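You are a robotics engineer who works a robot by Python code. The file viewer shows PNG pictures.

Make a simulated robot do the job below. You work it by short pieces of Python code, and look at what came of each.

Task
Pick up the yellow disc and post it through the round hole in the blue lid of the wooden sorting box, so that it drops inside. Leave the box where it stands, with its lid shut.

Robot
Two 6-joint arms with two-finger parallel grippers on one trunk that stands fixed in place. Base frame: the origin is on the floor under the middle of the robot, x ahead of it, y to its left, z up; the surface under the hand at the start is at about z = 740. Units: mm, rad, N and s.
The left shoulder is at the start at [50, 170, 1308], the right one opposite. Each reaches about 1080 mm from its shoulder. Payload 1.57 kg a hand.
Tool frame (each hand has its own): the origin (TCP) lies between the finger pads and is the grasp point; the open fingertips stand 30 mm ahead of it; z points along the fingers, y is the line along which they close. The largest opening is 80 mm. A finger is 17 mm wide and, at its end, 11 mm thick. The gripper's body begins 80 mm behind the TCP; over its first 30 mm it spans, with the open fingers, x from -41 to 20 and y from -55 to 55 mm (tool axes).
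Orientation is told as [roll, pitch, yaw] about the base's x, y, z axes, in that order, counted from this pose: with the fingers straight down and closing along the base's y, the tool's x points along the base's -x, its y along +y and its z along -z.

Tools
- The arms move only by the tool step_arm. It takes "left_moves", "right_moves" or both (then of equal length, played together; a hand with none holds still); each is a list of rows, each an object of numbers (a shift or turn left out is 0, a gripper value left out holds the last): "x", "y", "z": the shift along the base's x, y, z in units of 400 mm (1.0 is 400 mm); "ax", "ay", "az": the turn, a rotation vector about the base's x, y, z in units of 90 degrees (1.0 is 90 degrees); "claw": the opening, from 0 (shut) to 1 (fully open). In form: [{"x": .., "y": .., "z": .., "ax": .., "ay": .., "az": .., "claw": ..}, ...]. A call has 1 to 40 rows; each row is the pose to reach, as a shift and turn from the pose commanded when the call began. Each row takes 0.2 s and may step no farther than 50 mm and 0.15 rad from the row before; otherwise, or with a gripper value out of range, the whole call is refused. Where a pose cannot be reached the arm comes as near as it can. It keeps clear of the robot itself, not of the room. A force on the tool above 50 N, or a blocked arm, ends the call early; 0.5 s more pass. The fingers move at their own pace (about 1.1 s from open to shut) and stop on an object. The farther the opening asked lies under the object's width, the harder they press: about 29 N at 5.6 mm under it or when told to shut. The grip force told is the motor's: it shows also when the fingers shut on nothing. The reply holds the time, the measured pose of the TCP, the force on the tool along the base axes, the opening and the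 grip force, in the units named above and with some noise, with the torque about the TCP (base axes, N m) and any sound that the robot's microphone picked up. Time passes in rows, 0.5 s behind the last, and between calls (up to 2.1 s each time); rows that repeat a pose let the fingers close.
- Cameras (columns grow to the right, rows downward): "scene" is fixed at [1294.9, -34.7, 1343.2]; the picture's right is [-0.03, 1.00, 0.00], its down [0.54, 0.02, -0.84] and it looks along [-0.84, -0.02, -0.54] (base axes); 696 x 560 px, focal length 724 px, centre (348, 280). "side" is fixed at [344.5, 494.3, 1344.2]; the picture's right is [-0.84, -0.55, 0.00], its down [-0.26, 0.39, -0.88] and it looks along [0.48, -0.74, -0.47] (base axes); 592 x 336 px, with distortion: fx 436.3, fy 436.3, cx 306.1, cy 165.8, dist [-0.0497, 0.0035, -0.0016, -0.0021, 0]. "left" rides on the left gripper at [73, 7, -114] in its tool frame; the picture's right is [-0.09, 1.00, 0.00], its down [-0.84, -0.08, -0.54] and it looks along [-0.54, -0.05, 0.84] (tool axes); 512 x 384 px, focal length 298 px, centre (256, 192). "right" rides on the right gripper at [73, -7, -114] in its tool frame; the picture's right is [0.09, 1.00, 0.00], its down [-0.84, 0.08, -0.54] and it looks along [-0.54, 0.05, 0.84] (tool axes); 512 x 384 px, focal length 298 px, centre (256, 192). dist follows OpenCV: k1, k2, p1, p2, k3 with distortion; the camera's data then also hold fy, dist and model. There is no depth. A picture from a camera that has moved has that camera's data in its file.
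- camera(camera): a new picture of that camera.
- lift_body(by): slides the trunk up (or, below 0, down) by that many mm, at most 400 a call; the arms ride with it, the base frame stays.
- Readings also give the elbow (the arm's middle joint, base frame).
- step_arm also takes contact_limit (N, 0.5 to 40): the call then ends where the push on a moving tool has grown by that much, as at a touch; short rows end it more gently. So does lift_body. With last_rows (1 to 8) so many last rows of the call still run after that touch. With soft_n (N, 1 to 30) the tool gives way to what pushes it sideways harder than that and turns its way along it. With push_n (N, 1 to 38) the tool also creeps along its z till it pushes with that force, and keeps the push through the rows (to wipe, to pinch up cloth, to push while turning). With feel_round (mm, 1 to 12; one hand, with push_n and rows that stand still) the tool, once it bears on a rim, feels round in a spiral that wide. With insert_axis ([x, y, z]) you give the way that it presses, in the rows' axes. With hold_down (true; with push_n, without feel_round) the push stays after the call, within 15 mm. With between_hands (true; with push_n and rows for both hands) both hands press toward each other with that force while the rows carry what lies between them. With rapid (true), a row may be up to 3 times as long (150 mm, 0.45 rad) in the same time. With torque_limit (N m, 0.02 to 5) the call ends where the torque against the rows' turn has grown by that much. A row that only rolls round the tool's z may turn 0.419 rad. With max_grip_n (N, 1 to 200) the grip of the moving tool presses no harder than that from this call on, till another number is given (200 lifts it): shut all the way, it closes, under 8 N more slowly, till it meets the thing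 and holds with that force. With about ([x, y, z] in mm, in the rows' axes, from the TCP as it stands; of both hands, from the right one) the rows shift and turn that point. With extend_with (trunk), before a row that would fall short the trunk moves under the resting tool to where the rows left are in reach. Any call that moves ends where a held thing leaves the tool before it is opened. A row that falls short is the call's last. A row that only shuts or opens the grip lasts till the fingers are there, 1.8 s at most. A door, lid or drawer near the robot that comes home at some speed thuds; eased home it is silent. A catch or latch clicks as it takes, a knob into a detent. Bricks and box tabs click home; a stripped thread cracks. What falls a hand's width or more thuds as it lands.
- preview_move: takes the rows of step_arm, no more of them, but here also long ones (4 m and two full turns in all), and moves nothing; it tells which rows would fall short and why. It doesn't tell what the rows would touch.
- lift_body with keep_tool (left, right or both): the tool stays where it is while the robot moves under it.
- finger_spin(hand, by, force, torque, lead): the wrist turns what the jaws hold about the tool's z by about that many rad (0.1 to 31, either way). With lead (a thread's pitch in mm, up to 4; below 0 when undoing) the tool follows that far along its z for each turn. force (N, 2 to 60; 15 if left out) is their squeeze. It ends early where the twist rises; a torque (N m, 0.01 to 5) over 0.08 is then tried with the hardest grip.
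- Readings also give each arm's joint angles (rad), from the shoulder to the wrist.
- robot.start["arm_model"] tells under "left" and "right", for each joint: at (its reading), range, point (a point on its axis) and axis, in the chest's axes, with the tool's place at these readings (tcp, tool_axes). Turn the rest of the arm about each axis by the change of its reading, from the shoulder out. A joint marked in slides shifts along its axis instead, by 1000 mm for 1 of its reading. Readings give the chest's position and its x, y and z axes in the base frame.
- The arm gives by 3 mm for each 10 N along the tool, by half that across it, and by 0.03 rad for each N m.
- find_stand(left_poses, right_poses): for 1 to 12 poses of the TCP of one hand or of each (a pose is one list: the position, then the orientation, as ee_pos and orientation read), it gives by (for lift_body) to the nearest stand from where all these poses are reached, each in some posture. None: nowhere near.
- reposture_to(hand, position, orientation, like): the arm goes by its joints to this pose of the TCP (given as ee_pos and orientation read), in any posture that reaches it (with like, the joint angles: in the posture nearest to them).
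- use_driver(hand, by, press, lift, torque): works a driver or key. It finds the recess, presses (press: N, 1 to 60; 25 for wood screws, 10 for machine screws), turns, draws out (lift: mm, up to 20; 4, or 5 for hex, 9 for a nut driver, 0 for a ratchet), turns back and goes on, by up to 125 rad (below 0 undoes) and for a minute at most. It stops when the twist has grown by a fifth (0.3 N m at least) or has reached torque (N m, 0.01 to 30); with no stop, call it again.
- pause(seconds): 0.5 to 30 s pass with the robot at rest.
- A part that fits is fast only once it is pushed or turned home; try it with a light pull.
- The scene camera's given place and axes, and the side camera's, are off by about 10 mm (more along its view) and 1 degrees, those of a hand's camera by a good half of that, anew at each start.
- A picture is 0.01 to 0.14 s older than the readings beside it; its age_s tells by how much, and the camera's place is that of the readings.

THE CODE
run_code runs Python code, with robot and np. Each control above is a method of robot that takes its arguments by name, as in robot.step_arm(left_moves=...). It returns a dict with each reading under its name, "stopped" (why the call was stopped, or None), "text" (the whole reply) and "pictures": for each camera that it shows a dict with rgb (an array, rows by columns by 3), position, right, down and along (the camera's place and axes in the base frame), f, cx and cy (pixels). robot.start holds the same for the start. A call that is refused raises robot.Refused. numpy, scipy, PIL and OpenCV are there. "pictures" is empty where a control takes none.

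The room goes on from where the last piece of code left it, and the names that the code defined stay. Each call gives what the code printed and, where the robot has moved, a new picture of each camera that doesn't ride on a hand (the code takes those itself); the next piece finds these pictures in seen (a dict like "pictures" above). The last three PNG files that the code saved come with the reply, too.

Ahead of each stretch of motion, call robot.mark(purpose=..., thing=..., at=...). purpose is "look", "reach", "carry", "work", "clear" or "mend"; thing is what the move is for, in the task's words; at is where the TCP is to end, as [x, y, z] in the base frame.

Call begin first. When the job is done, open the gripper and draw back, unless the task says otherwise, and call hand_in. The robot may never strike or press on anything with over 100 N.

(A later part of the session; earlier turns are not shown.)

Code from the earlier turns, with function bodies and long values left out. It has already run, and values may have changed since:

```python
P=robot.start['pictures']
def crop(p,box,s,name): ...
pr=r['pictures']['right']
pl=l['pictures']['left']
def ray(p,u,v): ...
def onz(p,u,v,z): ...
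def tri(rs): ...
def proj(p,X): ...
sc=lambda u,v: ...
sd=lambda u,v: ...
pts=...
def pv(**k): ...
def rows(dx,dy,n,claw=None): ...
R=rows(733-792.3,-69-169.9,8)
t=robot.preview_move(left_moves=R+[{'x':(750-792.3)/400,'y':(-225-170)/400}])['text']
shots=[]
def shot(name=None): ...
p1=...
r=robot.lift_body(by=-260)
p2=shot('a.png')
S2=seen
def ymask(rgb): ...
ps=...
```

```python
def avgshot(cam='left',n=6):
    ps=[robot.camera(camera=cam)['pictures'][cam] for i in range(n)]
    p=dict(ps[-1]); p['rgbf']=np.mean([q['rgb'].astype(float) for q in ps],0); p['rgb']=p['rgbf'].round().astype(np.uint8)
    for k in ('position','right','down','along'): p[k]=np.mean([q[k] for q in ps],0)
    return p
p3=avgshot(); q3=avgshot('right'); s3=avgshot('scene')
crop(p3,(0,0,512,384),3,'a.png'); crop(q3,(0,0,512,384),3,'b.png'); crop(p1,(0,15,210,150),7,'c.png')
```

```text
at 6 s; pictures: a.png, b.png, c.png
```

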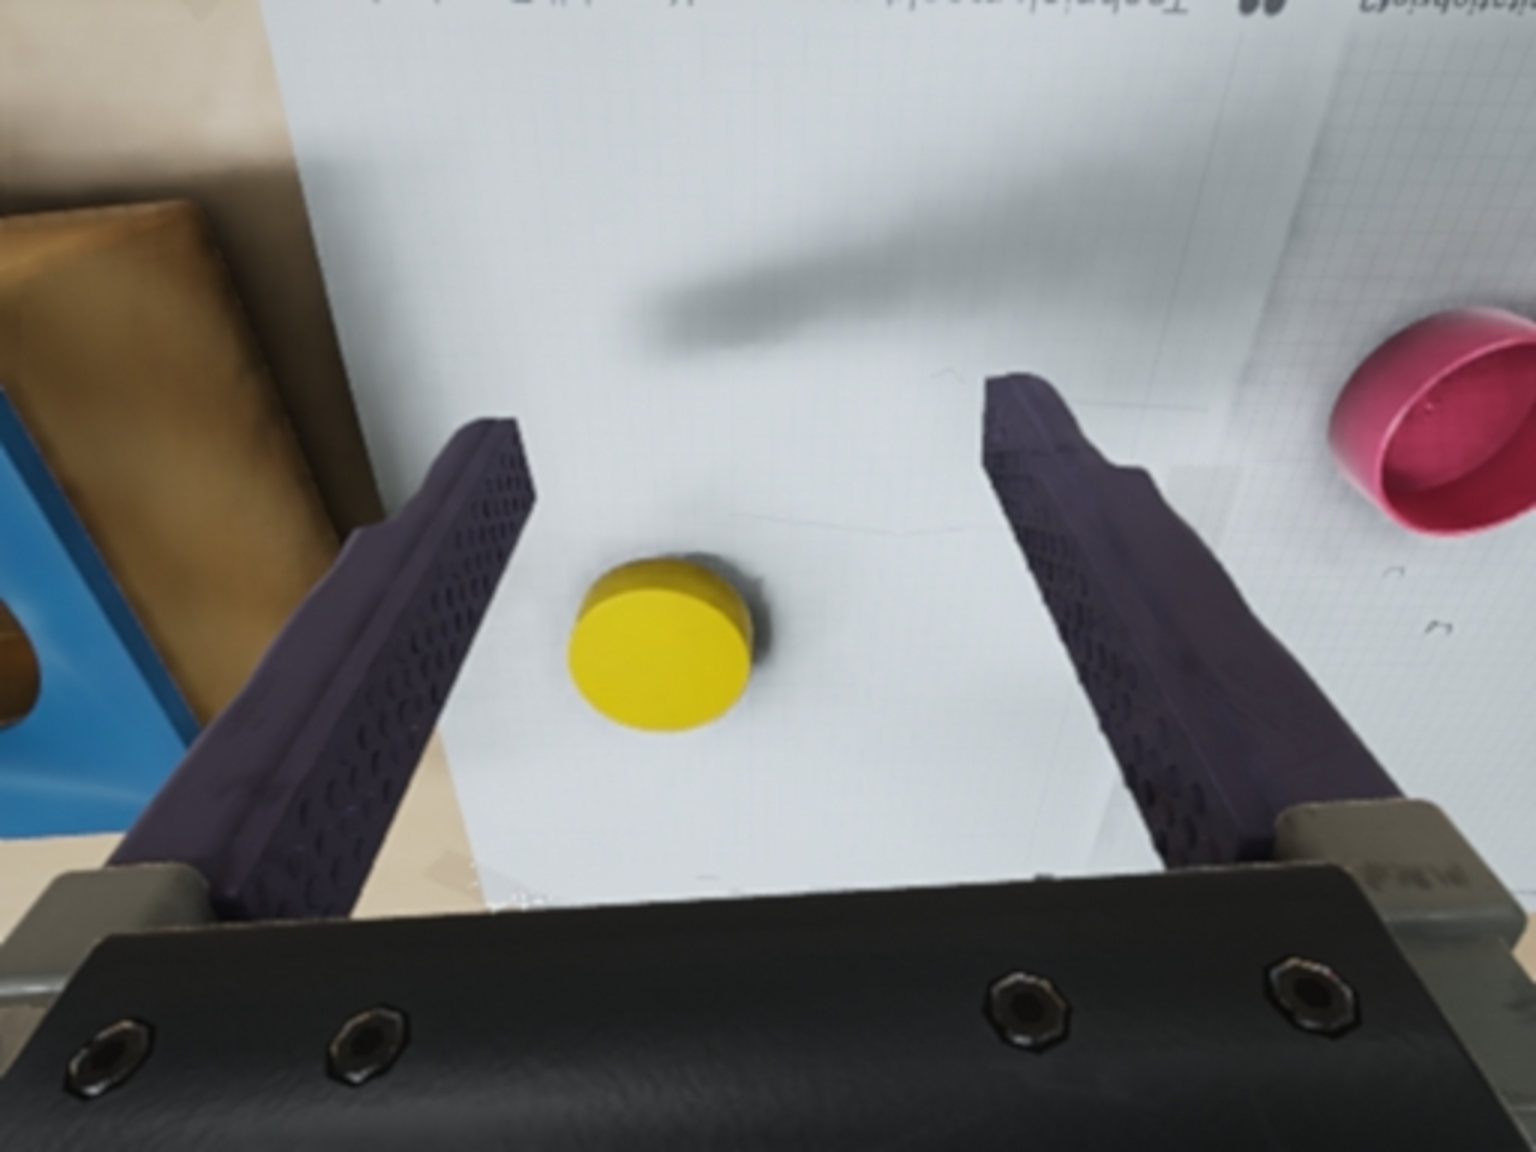

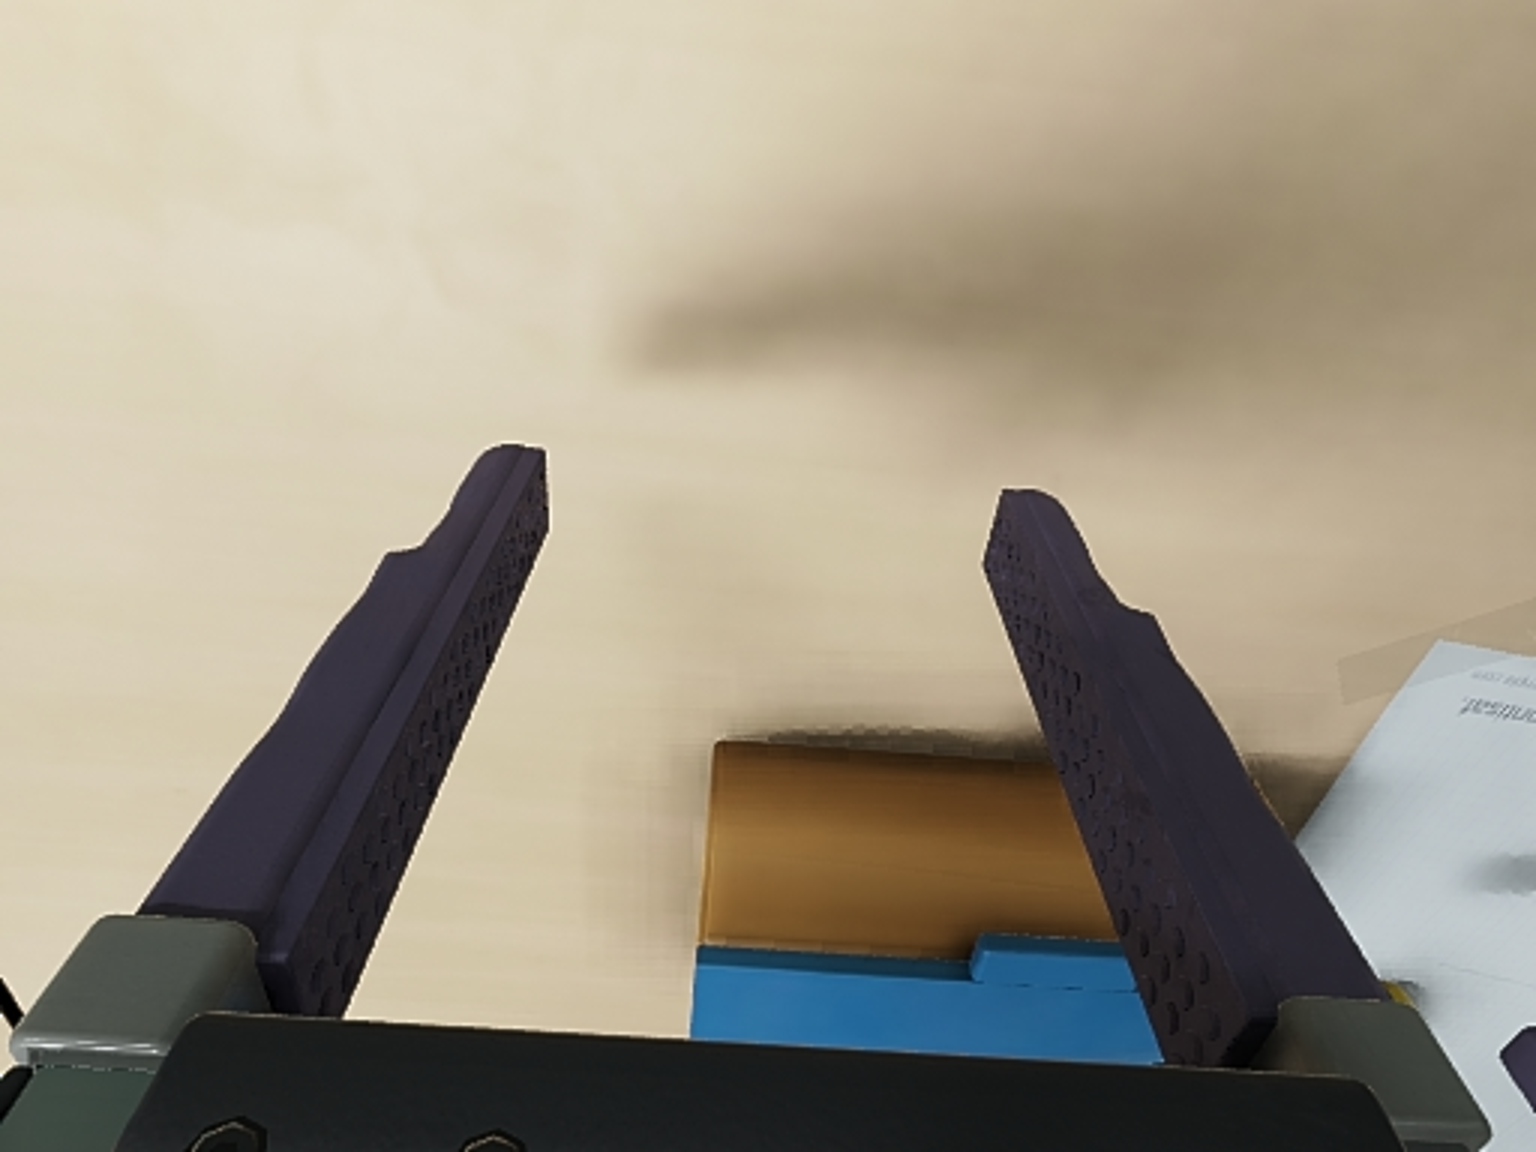

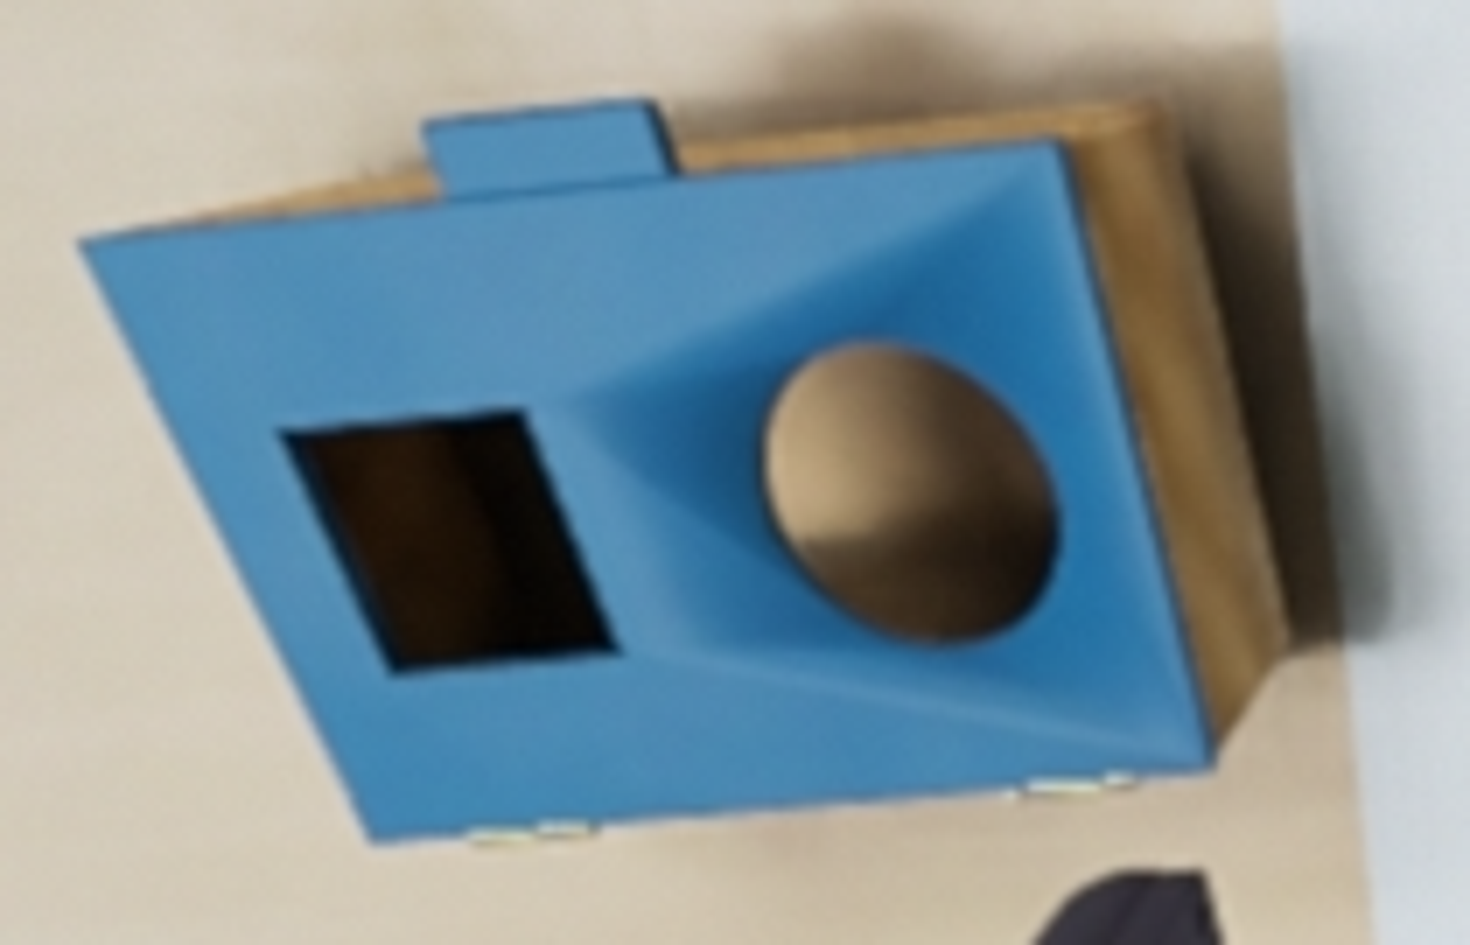

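```python
from scipy.optimize import least_squares
from scipy.spatial.transform import Rotation as Rot
np.set_printoptions(precision=2,suppress=True)
def corr(p,c):
    M=np.c_[p['right'],p['down'],p['along']]; M2=M@Rot.from_rotvec(c[3:]).as_matrix()
    q=dict(p); q['position']=np.array(p['position'])+M@c[:3]; q['right'],q['down'],q['along']=M2.T; return q
def toolpt(r,h,x):
    R=Rot.from_euler('xyz',r[h+'_orientation']).as_matrix()@np.diag([-1,1,-1.]); return np.array(r[h+'_ee_pos'])+R@np.array(x)
r2=r
SC,SD=P['scene'],P['side']
c1=lambda u,v:(u/7,15+v/7); t3=lambda u,v:(u/3,v/3); rr=lambda u,v:(230+u/6,120+v/6); s4=lambda u,v:(10+u/4,340+v/4)
obs=[]
def O(n,cam,p,uv,w=1): obs.append((n,cam,p,np.array(uv),w))
for k,(a,b) in pts.items(): O(k,0,SC,sc(*a)); O(k,1,SD,sd(*b))
O('disc',2,pl,(20+285/6,145/6),.5);O('disc',2,p1,t3(761,163));O('disc',3,pr,rr(1082,335))
O('c1',2,p1,c1(1056,140));O('c2',2,p1,c1(77,242));O('c3',2,p1,c1(370,846));O('c4',2,p1,c1(1211,770));O('hole',2,p1,c1(913,498),.5)
O('c1',3,pr,rr(785,271));O('c2',3,pr,rr(91,212));O('c3',3,pr,rr(61,575))
for n,a,b,c,d in [('q1',(439,184),(637,271),(524,409),(339,354)),('q2',(268,181),(694,214),(276,431),(158,340)),('q3',(208,299),(583,179),(390,677),(144,484)),('q4',(389,303),(520,234),(622,653),(315,499))]:
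    O(n,0,SC,sc(*a));O(n,1,SD,sd(*b));O(n,2,p1,c1(*c));O(n,3,pr,rr(*d))
O('b2',3,pr,rr(101,95));O('b2',3,q3,t3(714,741))
O('b1',3,pr,rr(703,146));O('b1',2,p1,c1(1164,98),.5);O('b1',2,p3,t3(194,200),.5);O('b1',1,SD,sd(558,650),.5)
O('d2',2,p3,t3(660,662));O('d2',0,SC,s4(1119,665))
O('pc',0,SC,sc(1003,184));O('pc',3,q3,t3(1440,639));O('pc',1,SD,sd(668,772),.5)
O('m1',2,p3,t3(1438,627));O('m1',2,p1,t3(1129,331));O('m1',0,SC,(511,540.5),.5);O('m1',2,pl,(220.5,87),.5)
O('m2',2,p3,t3(1394,571));O('m2',2,p1,t3(1098,296))
O('logo',2,p3,t3(1045,880),.3);O('logo',2,p1,t3(929,520));O('logo',2,pl,(286,156.5));O('logo',1,SD,(193.5,252),.5)
fix=[]
st=robot.start
for x,uv in [((8,-40,30),(515,419)),((-8,-40,30),(536,497)),((8,40,30),(986,379)),((-8,40,30),(982,463))]: fix.append((toolpt(st,'left',x),2,pl,np.array(t3(*uv)),1))
for x,uv in [((8,-40,30),(545,450)),((-8,-40,30),(549,528)),((8,40,30),(1003,489)),((-8,40,30),(983,567))]: fix.append((toolpt(st,'right',x),3,pr,np.array(t3(*uv)),1))
fix.append((toolpt(r2,'left',(-8,-45,30))+[1,0,0],0,SC,np.array(s4(1091,337)),.7));fix.append((toolpt(r2,'left',(-8,45,30))+[1,0,0],0,SC,np.array(s4(1441,346)),.7))
def BA():
    names=sorted({o[0] for o in obs})
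    X0=[tri([ray(o[2],*o[3]) for o in obs if o[0]==n])[0] for n in names]
    sig=np.array([[8,8,12,.015,.015,.015]]*2+[[4,4,6,.008,.008,.008]]*2)
    def f(v):
        C=v[:24].reshape(4,6)*sig; X=dict(zip(names,v[24:].reshape(-1,3)))
        e=[(proj(corr(p,C[c]),X[n])[0]-uv)*w/.5 for n,c,p,uv,w in obs]+[(proj(corr(p,C[c]),x)[0]-uv)*w/.5 for x,c,p,uv,w in fix]
        return np.r_[np.ravel(e),v[:24]]
    s=least_squares(f,np.r_[np.zeros(24),np.ravel(X0)],loss='soft_l1')
    C=s.x[:24].reshape(4,6)*sig; X=dict(zip(names,s.x[24:].reshape(-1,3)))
    e=s.fun[:-24].reshape(-1,2)*.5
    print('rms',e.std(),[(o[0],o[1],x.round(1)) for o,x in zip(obs+fix,e) if abs(x).max()>.9])
    return C,X
C,X=BA(); print(C[:,:3],np.degrees(C[:,3:])); 
for k,v in X.items(): print(k,v)
```

```text
rms 9.445061376860819 [('logo', 2, array([1.1, 0.8])), ('logo', 2, array([-112.1,   -0.2])), ('logo', 1, array([-0.8,  1. ])), (array([ 800.36,  129.87, 1056.86]), 2, array([0.5, 1.1]))]
[[-7.61  7.35  3.46]
 [ 3.85 -3.56 -4.4 ]
 [ 0.23  5.2   3.38]
 [-1.01 -5.45 -1.02]] [[-0.36  0.7  -0.48]
 [-0.79  0.12 -0.33]
 [-0.41  0.14 -0.01]
 [ 0.05 -0.01 -0.25]]
b1 [ 695.15 -185.74  736.67]
b2 [ 696.47 -353.28  736.24]
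c1 [ 694.66 -185.08  812.7 ]
c2 [ 694.68 -353.4   813.27]
c3 [ 803.04 -353.4   813.67]
c4 [ 803.24 -185.41  812.54]
d2 [ 815.09 -102.78  753.98]
disc [734.74 -69.74 753.38]
hole [ 749.11 -227.35  812.03]
logo [947.74  14.01 726.9 ]
m1 [835.88 114.34 737.23]
m2 [814.84  95.58 738.28]
pc [ 636.86 -154.6   738.01]
q1 [ 727.01 -289.14  814.22]
q2 [ 727.15 -334.36  813.96]
q3 [ 771.05 -334.4   813.94]
q4 [ 770.75 -289.1   814.07]
at 6 s; pictures: none, as the robot has not moved
```

```python
obs=[o for o in obs if o[0]!='logo']
C,X=BA(); print(C[:,:3],np.degrees(C[:,3:])); 
for k,v in X.items(): print(k,v)
from scipy.ndimage import map_coordinates, gaussian_filter1d
def circfit(p,img,c,z,R,angs=None,span=3,sign=-1,it=2,off=.5):
    if angs is None: angs=np.arange(0,360,5)
    c=np.array(c[:2],float)
    for _ in range(it):
        E=[]
        for a in np.radians(angs):
            rs=np.linspace(R-span,R+span,121); W=np.c_[c[0]+rs*np.cos(a),c[1]+rs*np.sin(a),np.full(121,z)]
            uv=proj(p,W)-off; g=gaussian_filter1d(map_coordinates(img,[uv[:,1],uv[:,0]],order=1),6,order=1)*sign
            i=g.argmax(); w=np.clip(g-0.6*g[i],0,None)*(abs(np.arange(121)-i)<30); E.append(w@W[:,:2]/w.sum() if w.sum()>0 else W[i,:2])
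        E=np.array(E); s=least_squares(lambda v:np.linalg.norm(E-v[:2],axis=1)-v[2],[*c,R],loss='soft_l1',f_scale=.2); c,R=s.x[:2],s.x[2]
    return c,2*R,np.median(abs(s.fun))
F=lambda p:p.get('rgbf',p['rgb'].astype(float))
pc3=corr(p3,C[2]); sc3=corr(s3,C[0]); pc1=corr(p1,C[2])
zt=X['d2'][2]
print('disc hand',circfit(pc3,F(p3)[...,0]-F(p3)[...,2],X['d2'],zt,25))
print('disc scene',circfit(sc3,F(s3)[...,0]-F(s3)[...,2],X['d2'],zt,25))
for zb in (736,737,738,739): print(zb,onz(pc3,*t3(662,559),zb),onz(pc3,*t3(660,589),zt))
zl=X['q1'][2]
print('hole scene',circfit(sc3,F(s3)[...,2]-F(s3)[...,0],X['hole'],zl,27,sign=1))
print('hole hand',circfit(pc1,F(p1)[...,2]-F(p1)[...,0],X['hole'],zl,27,sign=1))
```

```text
rms 0.23115681634986185 [(array([ 800.36,  129.87, 1056.86]), 2, array([0.4, 1.1]))]
[[-7.56  7.52  3.65]
 [ 3.55 -0.28  0.7 ]
 [ 0.21  5.27  3.49]
 [-1.01 -5.48 -1.02]] [[-0.34  0.69 -0.51]
 [-0.61  0.17 -0.23]
 [-0.37  0.16 -0.06]
 [ 0.04 -0.01 -0.24]]
b1 [ 695.23 -185.72  736.79]
b2 [ 696.6  -353.27  736.16]
c1 [ 694.7  -185.1   812.78]
c2 [ 694.81 -353.4   813.26]
c3 [ 803.12 -353.36  813.66]
c4 [ 803.15 -185.45  812.53]
d2 [ 815.   -102.71  754.02]
disc [734.72 -69.83 753.65]
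hole [ 749.11 -227.38  812.05]
m1 [835.61 114.31 737.19]
m2 [814.53  95.48 738.33]
pc [ 636.87 -154.67  738.13]
q1 [ 727.09 -289.14  814.23]
q2 [ 727.25 -334.35  813.96]
q3 [ 771.14 -334.38  813.93]
q4 [ 770.8  -289.09  814.08]
disc hand (array([ 815.51, -102.83]), np.float64(48.111941495287525), np.float64(0.09614758595424178))
disc scene (array([ 814.76, -103.47]), np.float64(49.028282266197216), np.float64(0.16270114766178345))
736 [ 794.14 -100.44  736.  ] [791.89 -98.83 754.02]
737 [ 793.53 -100.25  737.  ] [791.89 -98.83 754.02]
738 [ 792.92 -100.06  738.  ] [791.89 -98.83 754.02]
739 [792.31 -99.86 739.  ] [791.89 -98.83 754.02]
hole scene (array([ 750.77, -226.88]), np.float64(51.38740144395927), np.float64(0.3096169629148413))
hole hand (array([ 748.6 , -226.64]), np.float64(51.99240439961904), np.float64(0.16365525747423781))
at 6 s; pictures: none, as the robot has not moved
```

```python
robot.mark(purpose='reach',thing='yellow disc',at=[815,-103,776])
r=robot.step_arm(left_moves=rows(82.5,-34,5)); print(r['text'])
p4=avgshot(); pc4=corr(p4,C[2]); print(p4['position'])
for z in (752,754,756):
    print(z,circfit(pc4,F(p4)[...,0]-F(p4)[...,2],X['d2'],z,24.2),circfit(pc3,F(p3)[...,0]-F(p3)[...,2],X['d2'],z,24.2))
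crop(p4,(0,0,512,384),3,'a.png')
```

```text
t: 7.8
left_ee_pos: [817.6, -105.0, 827.9]
left_orientation: [0.0, 0.0, 0.0]
left_ft_force: [0.7, 0.4, 0.3]
left_moment: [-0.02, -0.02, 0.03]
left_width: 79.8
left_grip_force: 0.2
left_joint angles: [-0.344, 0.0, 0.194, 0.222, 0.0, -1.573, 0.344]
left_elbow: [720.6, -72.0, 1051.4]
right_ee_pos: [584.8, -348.4, 827.1]
right_orientation: [-0.001, 0.0, 0.001]
right_ft_force: [-0.4, -0.2, -0.5]
right_moment: [0.01, 0.02, -0.02]
right_width: 79.9
right_grip_force: 0.0
right_joint angles: [0.321, 0.0, 0.08, 0.08, 0.0, -1.569, -0.319]
right_elbow: [488.9, -317.9, 1047.6]
left joints allow a turn about the tool's z of: [3.316, -2.618]
trunk travel left (down, up): [-553.0, 417.0]
chest position: [0.4, -2.0, 1048.6]
chest axes: [[1.0, 0.0, -0.0007], [0.0, 1.0, 0.0006], [0.0007, -0.0006, 1.0]]
[746.3 -96.8 941.2]
752 (array([ 817.87, -103.19]), np.float64(47.802479976899804), np.float64(1.5727080189993181)) (array([ 817.1 , -103.28]), np.float64(48.628792953208645), np.float64(0.10333789902128387))
754 (array([ 819.08, -104.77]), np.float64(47.68521457850241), np.float64(0.41397743324807124)) (array([ 815.53, -102.83]), np.float64(48.11738887747296), np.float64(0.09734701253720424))
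756 (array([ 819.84, -105.14]), np.float64(48.91384239393956), np.float64(0.3050351537450524)) (array([ 813.96, -102.38]), np.float64(47.60310610751694), np.float64(0.09673505465952204))
at 8 s; pictures: scene, side, a.png
```

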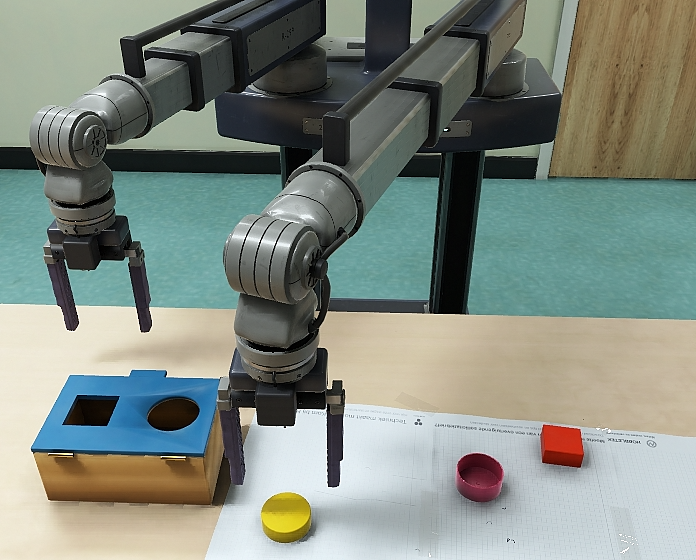

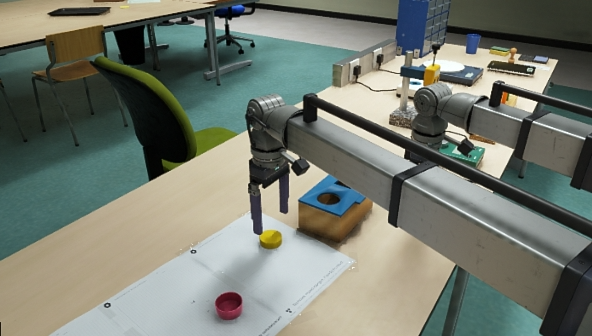

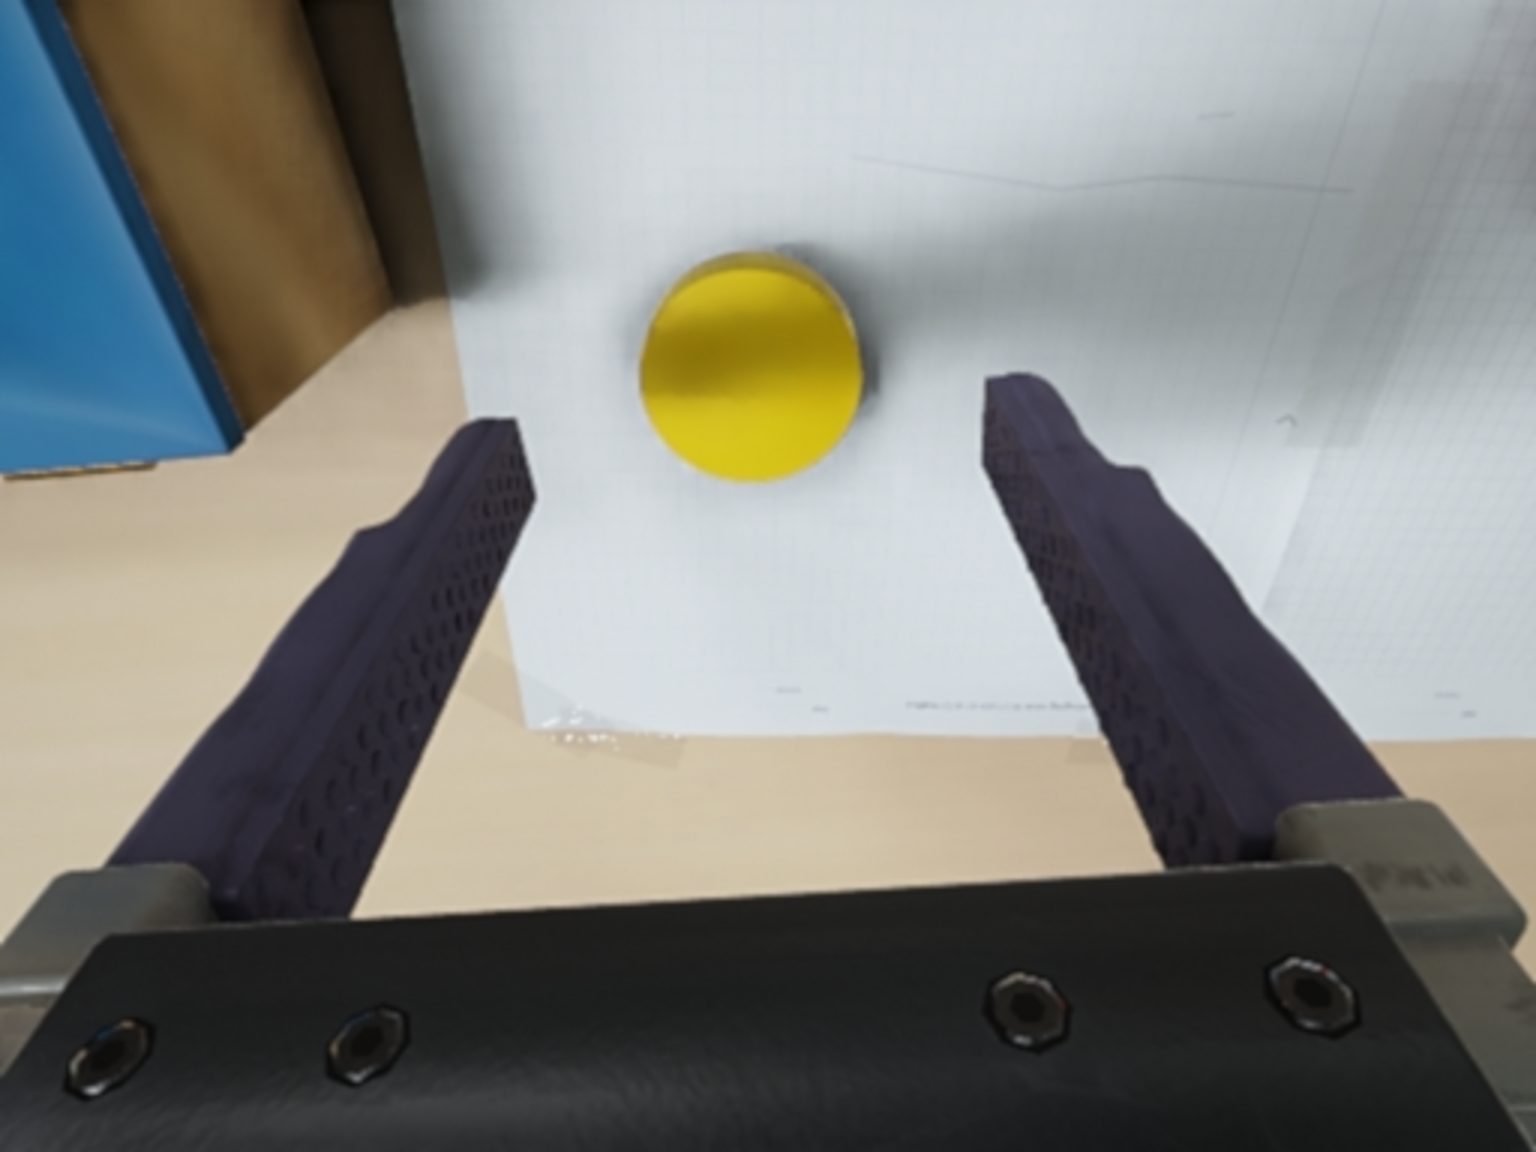

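```python
def ysig(p):
    f=F(p); return (f[...,0]-f[...,2])
p5=avgshot(); pc5=corr(p5,C[2]); s5=avgshot('scene')
A=np.arange(-105,106,4)
for pc,p in ((pc4,p4),(pc5,p5)): print(circfit(pc,ysig(p),[822,-106],754,24.2,angs=A,it=3),p['position'])
for s in (seen['scene'],s5): print(circfit(sc3,ysig(s),[822,-106],754,24.2,angs=A+180,it=3))
print(circfit(sc3,ysig(s3),[815,-103],754,24.2,angs=A+180,it=3))
print(tri([ray(pc3,*t3(1394,571)),ray(pc5,*t3(1287,420))]),tri([ray(pc3,*t3(900,535)),ray(pc5,*t3(1062,189))]))
```

```text
(array([ 823.4 , -106.68]), np.float64(48.21471259966382), np.float64(0.05909612048769475)) [746.3 -96.8 941.2]
(array([ 823.4 , -106.68]), np.float64(48.21986708930293), np.float64(0.05002380439508869)) [746.3 -96.8 941.2]
(array([ 822.14, -106.29]), np.float64(48.84981550905587), np.float64(0.09105557371137962))
(array([ 822.14, -106.29]), np.float64(48.841288004219514), np.float64(0.09913400108560211))
(array([ 814.62, -103.34]), np.float64(48.88150324542761), np.float64(0.07624099516628036))
(array([816.66,  40.74, 763.67]), [39.7, 39.7]) (array([793.59, -36.39, 734.08]), [0.1, 0.1])
at 8 s; pictures: none, as the robot has not moved
```

```python
robot.mark(purpose='reach',thing='yellow disc',at=[823,-106.5,775.5])
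r=robot.lift_body(by=-52,contact_limit=8); print(r['text'])
p6=avgshot(); pc6=corr(p6,C[2]); print(p6['position'])
for z in (752,754,756):
    print(z,circfit(pc6,ysig(p6),[823,-106.5],z,24.2,angs=A,it=3),circfit(pc5,ysig(p5),[823,-106.5],z,24.2,angs=A,it=3))
crop(p6,(100,50,420,260),4,'a.png')
s6=avgshot('scene'); crop(s6,(210,450,360,560),8,'b.png')
```

```text
t: 11.5
left_ee_pos: [817.4, -104.2, 774.6]
left_orientation: [0.0, 0.0, 0.0]
left_ft_force: [0.6, 0.4, 1.1]
left_moment: [-0.01, -0.02, -0.03]
left_width: 79.8
left_grip_force: 0.1
left_joint angles: [-0.344, 0.0, 0.194, 0.222, 0.0, -1.571, 0.344]
left_elbow: [724.8, -67.8, 997.2]
right_ee_pos: [584.1, -346.9, 776.1]
right_orientation: [-0.001, 0.0, 0.001]
right_ft_force: [-0.3, -0.1, -1.1]
right_moment: [-0.02, -0.03, -0.02]
right_width: 79.9
right_grip_force: 0.0
right_joint angles: [0.319, 0.0, 0.08, 0.08, 0.0, -1.569, -0.319]
right_elbow: [485.4, -311.5, 995.2]
trunk travel left (down, up): [-501.0, 469.0]
chest position: [0.9, -0.0, 995.6]
chest axes: [[1.0, 0.0, -0.0007], [0.0, 1.0, 0.0006], [0.0007, -0.0006, 1.0]]
[745.5 -96.4 888.4]
752 (array([ 823. , -106.8]), np.float64(48.59642781944705), np.float64(0.0406179696910165)) (array([ 824.15, -106.78]), np.float64(48.735239602506326), np.float64(0.05042473765482569))
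754 (array([ 821.95, -106.65]), np.float64(47.88348845414013), np.float64(0.040306780308437595)) (array([ 823.4 , -106.68]), np.float64(48.21986003522008), np.float64(0.0500250040001049))
756 (array([ 820.91, -106.51]), np.float64(47.17001910668421), np.float64(0.03968596094726351)) (array([ 822.64, -106.58]), np.float64(47.704474337126065), np.float64(0.04937382955580105))
at 12 s; pictures: scene, side, a.png, b.png
```

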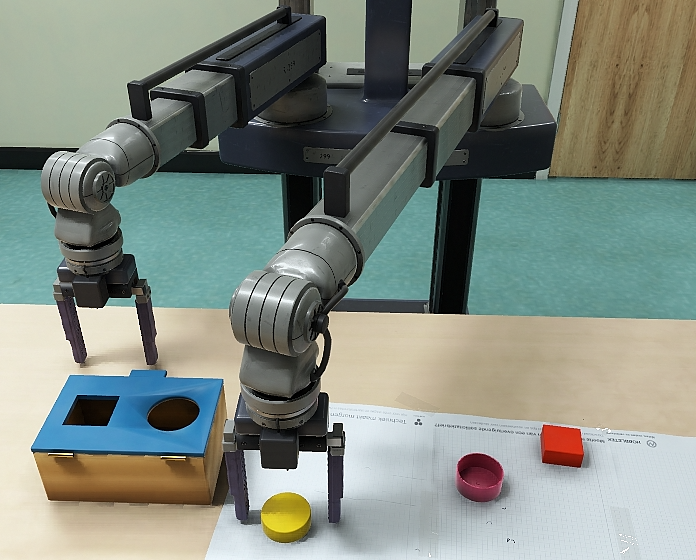

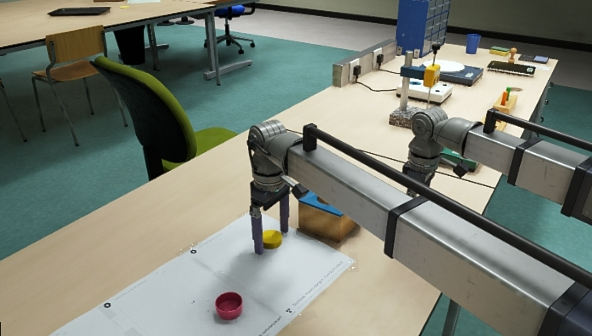

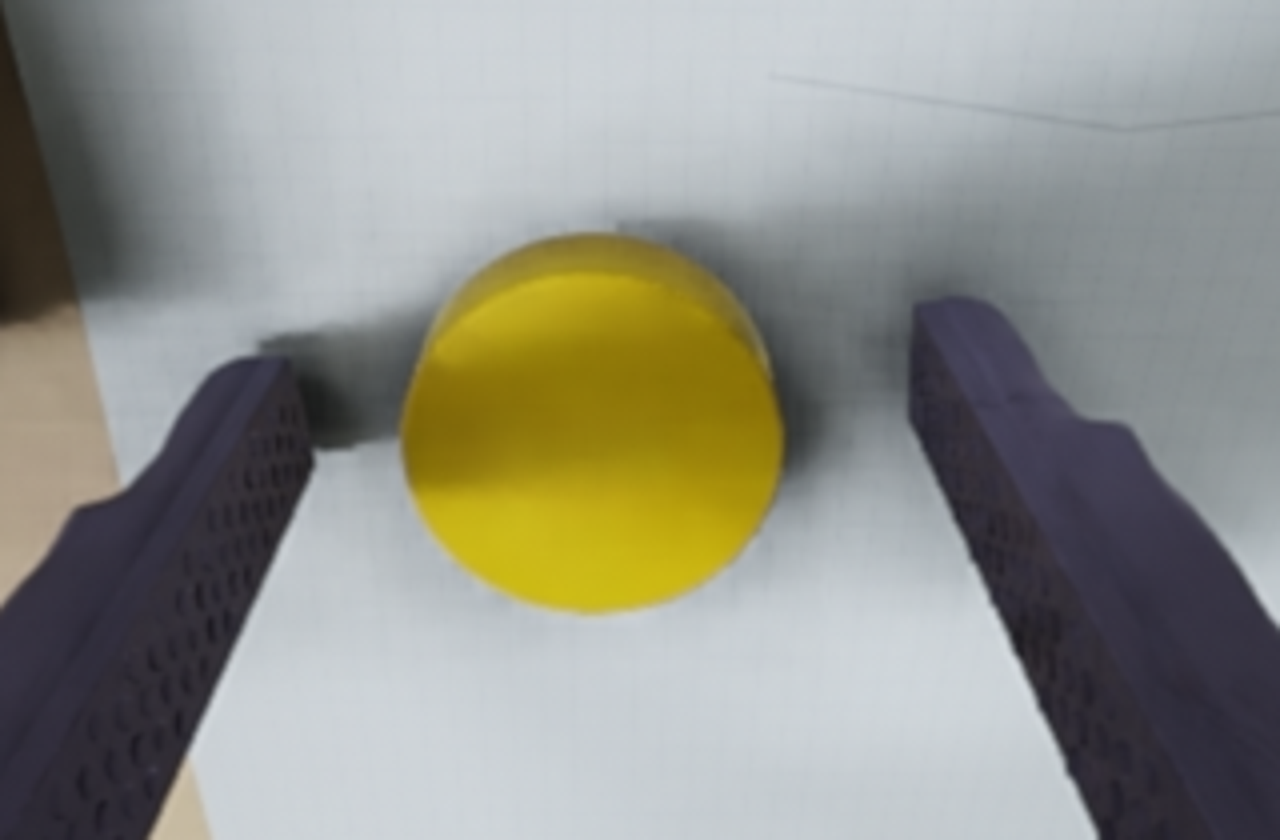

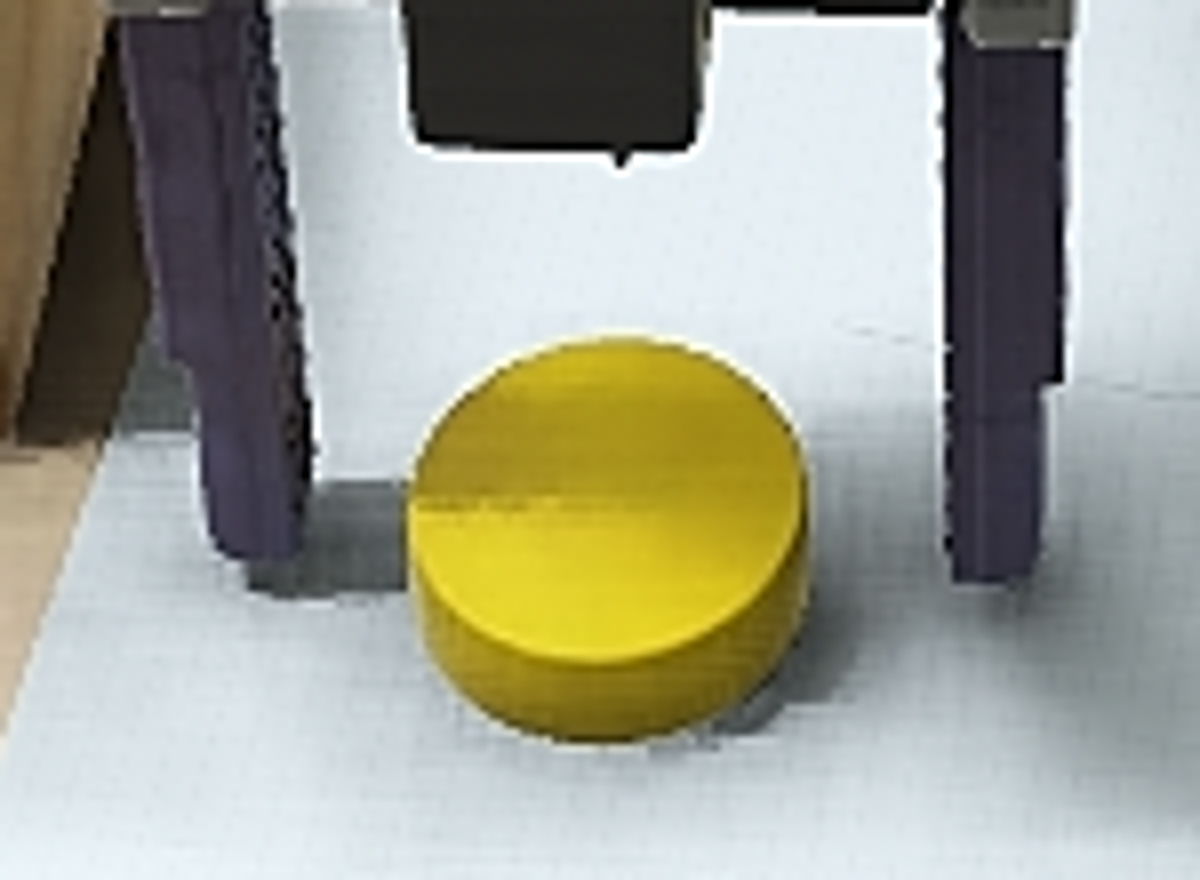

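```python
d={'x':5/400,'y':-2/400}
r=robot.step_arm(left_moves=[dict(d,claw=.85),dict(d,claw=.7),dict(d,claw=0)],max_grip_n=15); print(r['text'])
p7=avgshot(); pc7=corr(p7,C[2]); print(p7['position'])
crop(p7,(100,50,420,260),4,'a.png')
s7=avgshot('scene'); crop(s7,(210,450,360,560),8,'b.png')
```

```text
t: 14.3
left_ee_pos: [823.3, -107.2, 774.5]
left_orientation: [0.0, -0.002, 0.0]
left_ft_force: [0.7, -0.8, 2.7]
left_mean force: [-0.04, 0.0, 0.7]
left_moment: [0.02, -0.05, -0.03]
left_width: 48.3
left_grip_force: 13.4
left_joint angles: [-0.344, 0.0, 0.195, 0.223, -0.002, -1.571, 0.344]
left_elbow: [728.1, -74.2, 997.1]
right_ee_pos: [584.1, -346.8, 776.3]
right_orientation: [-0.001, 0.0, 0.001]
right_ft_force: [0.7, -0.5, -1.3]
right_mean force: [-0.01, 0.06, -0.16]
right_moment: [0.06, 0.0, 0.02]
right_width: 79.9
right_grip_force: 0.0
right_joint angles: [0.319, 0.0, 0.08, 0.08, 0.0, -1.569, -0.319]
right_elbow: [485.4, -311.5, 995.2]
left joints allow a turn about the tool's z of: [3.316, -2.618]
trunk travel left (down, up): [-501.0, 469.0]
chest position: [0.8, -0.0, 995.8]
chest axes: [[1.0, 0.0, -0.0006], [0.0, 1.0, 0.0006], [0.0006, -0.0006, 1.0]]
[750.  -98.6 888.4]
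at 14 s; pictures: scene, side, a.png, b.png
```

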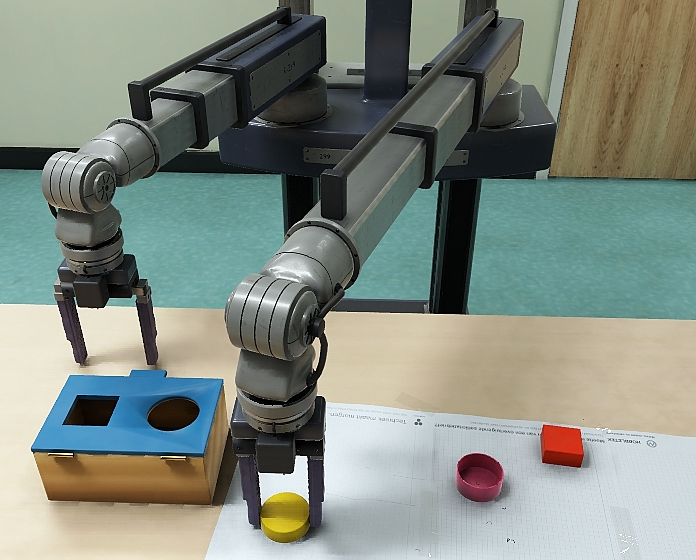

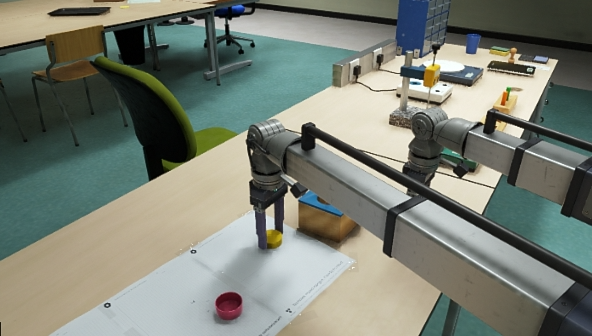

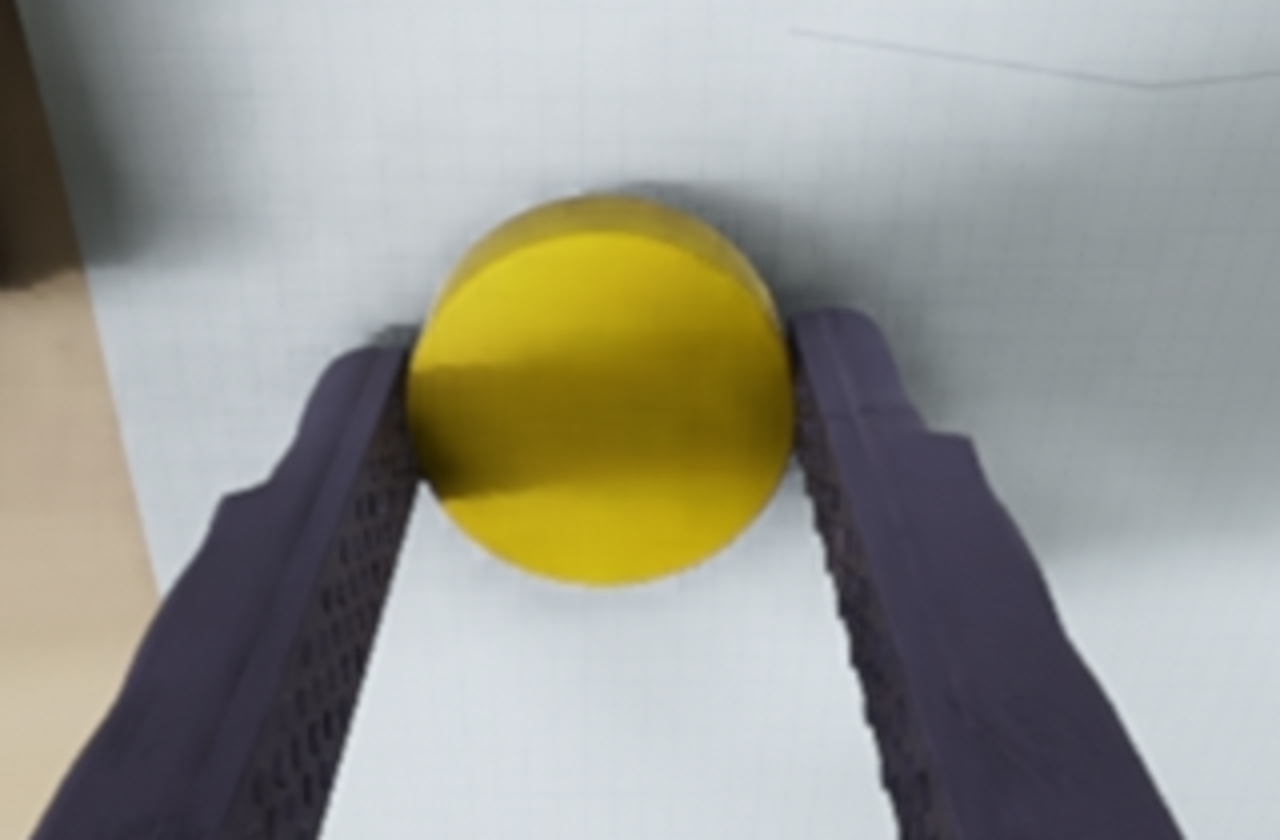

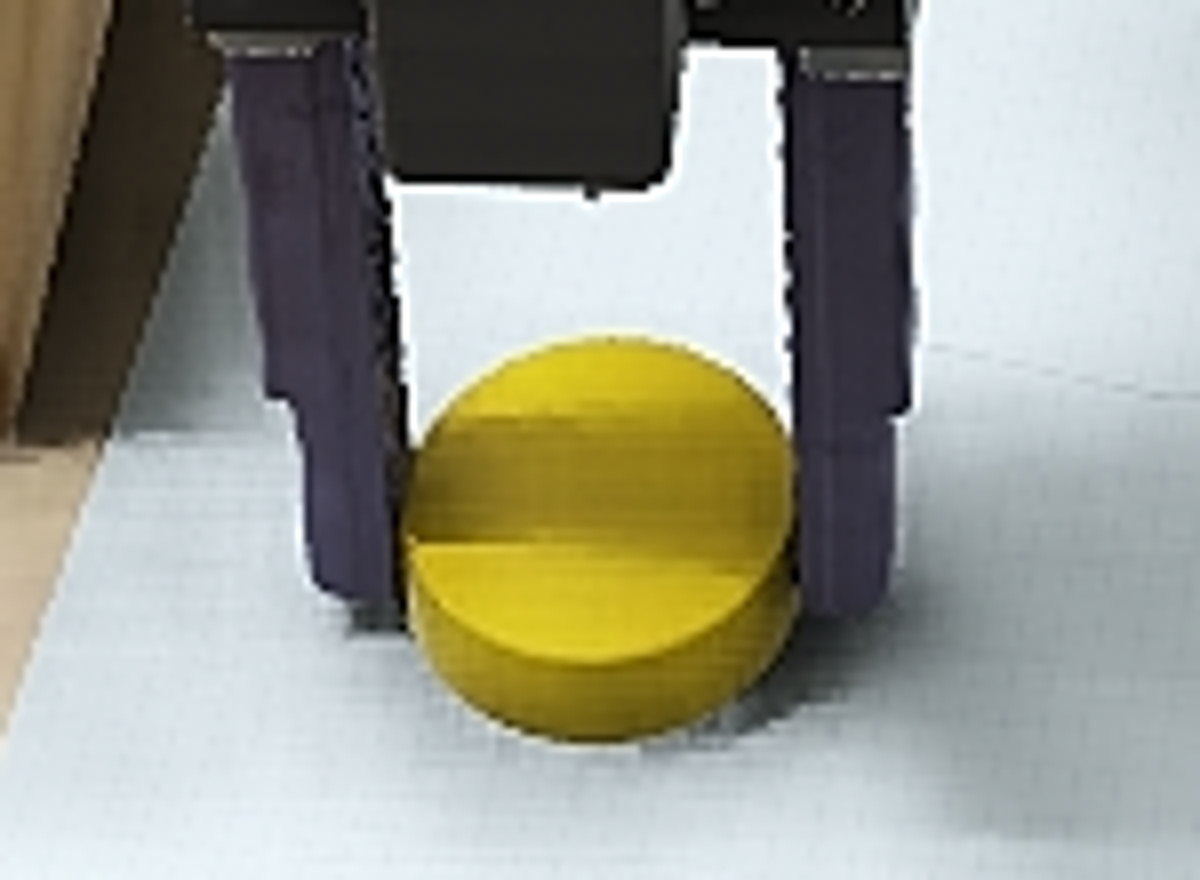

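```python
robot.mark(purpose='carry',thing='yellow disc',at=[749,-227,869])
r=robot.lift_body(by=95); print(r['text']); r8=r
p8=avgshot(); pc8=corr(p8,C[2]); print(p8['position'])
crop(p8,(0,0,512,384),3,'a.png')
pv(left_moves=rows(-73,-120,7))
```

```text
t: 16.0
left_ee_pos: [822.6, -106.3, 870.6]
left_orientation: [0.0, 0.0, 0.0]
left_ft_force: [0.0, -0.2, -0.7]
left_moment: [-0.01, -0.01, -0.03]
left_width: 48.3
left_grip_force: 12.6
left_joint angles: [-0.344, 0.0, 0.195, 0.223, 0.0, -1.571, 0.344]
left_elbow: [729.2, -71.1, 1089.2]
right_ee_pos: [583.7, -348.0, 869.6]
right_orientation: [-0.001, 0.0, 0.001]
right_ft_force: [0.1, 0.4, 0.0]
right_moment: [0.01, 0.01, -0.05]
right_width: 79.9
right_grip_force: 0.0
right_joint angles: [0.319, 0.0, 0.082, 0.082, 0.0, -1.569, -0.319]
right_elbow: [490.7, -318.5, 1088.7]
trunk travel left (down, up): [-596.0, 374.0]
chest position: [1.2, -1.5, 1089.4]
chest axes: [[1.0, 0.0, -0.0008], [0.0, 1.0, 0.0007], [0.0008, -0.0007, 1.0]]
[749.9 -98.5 982.7]
every row is in reach
at 16 s; pictures: scene, side, a.png
```

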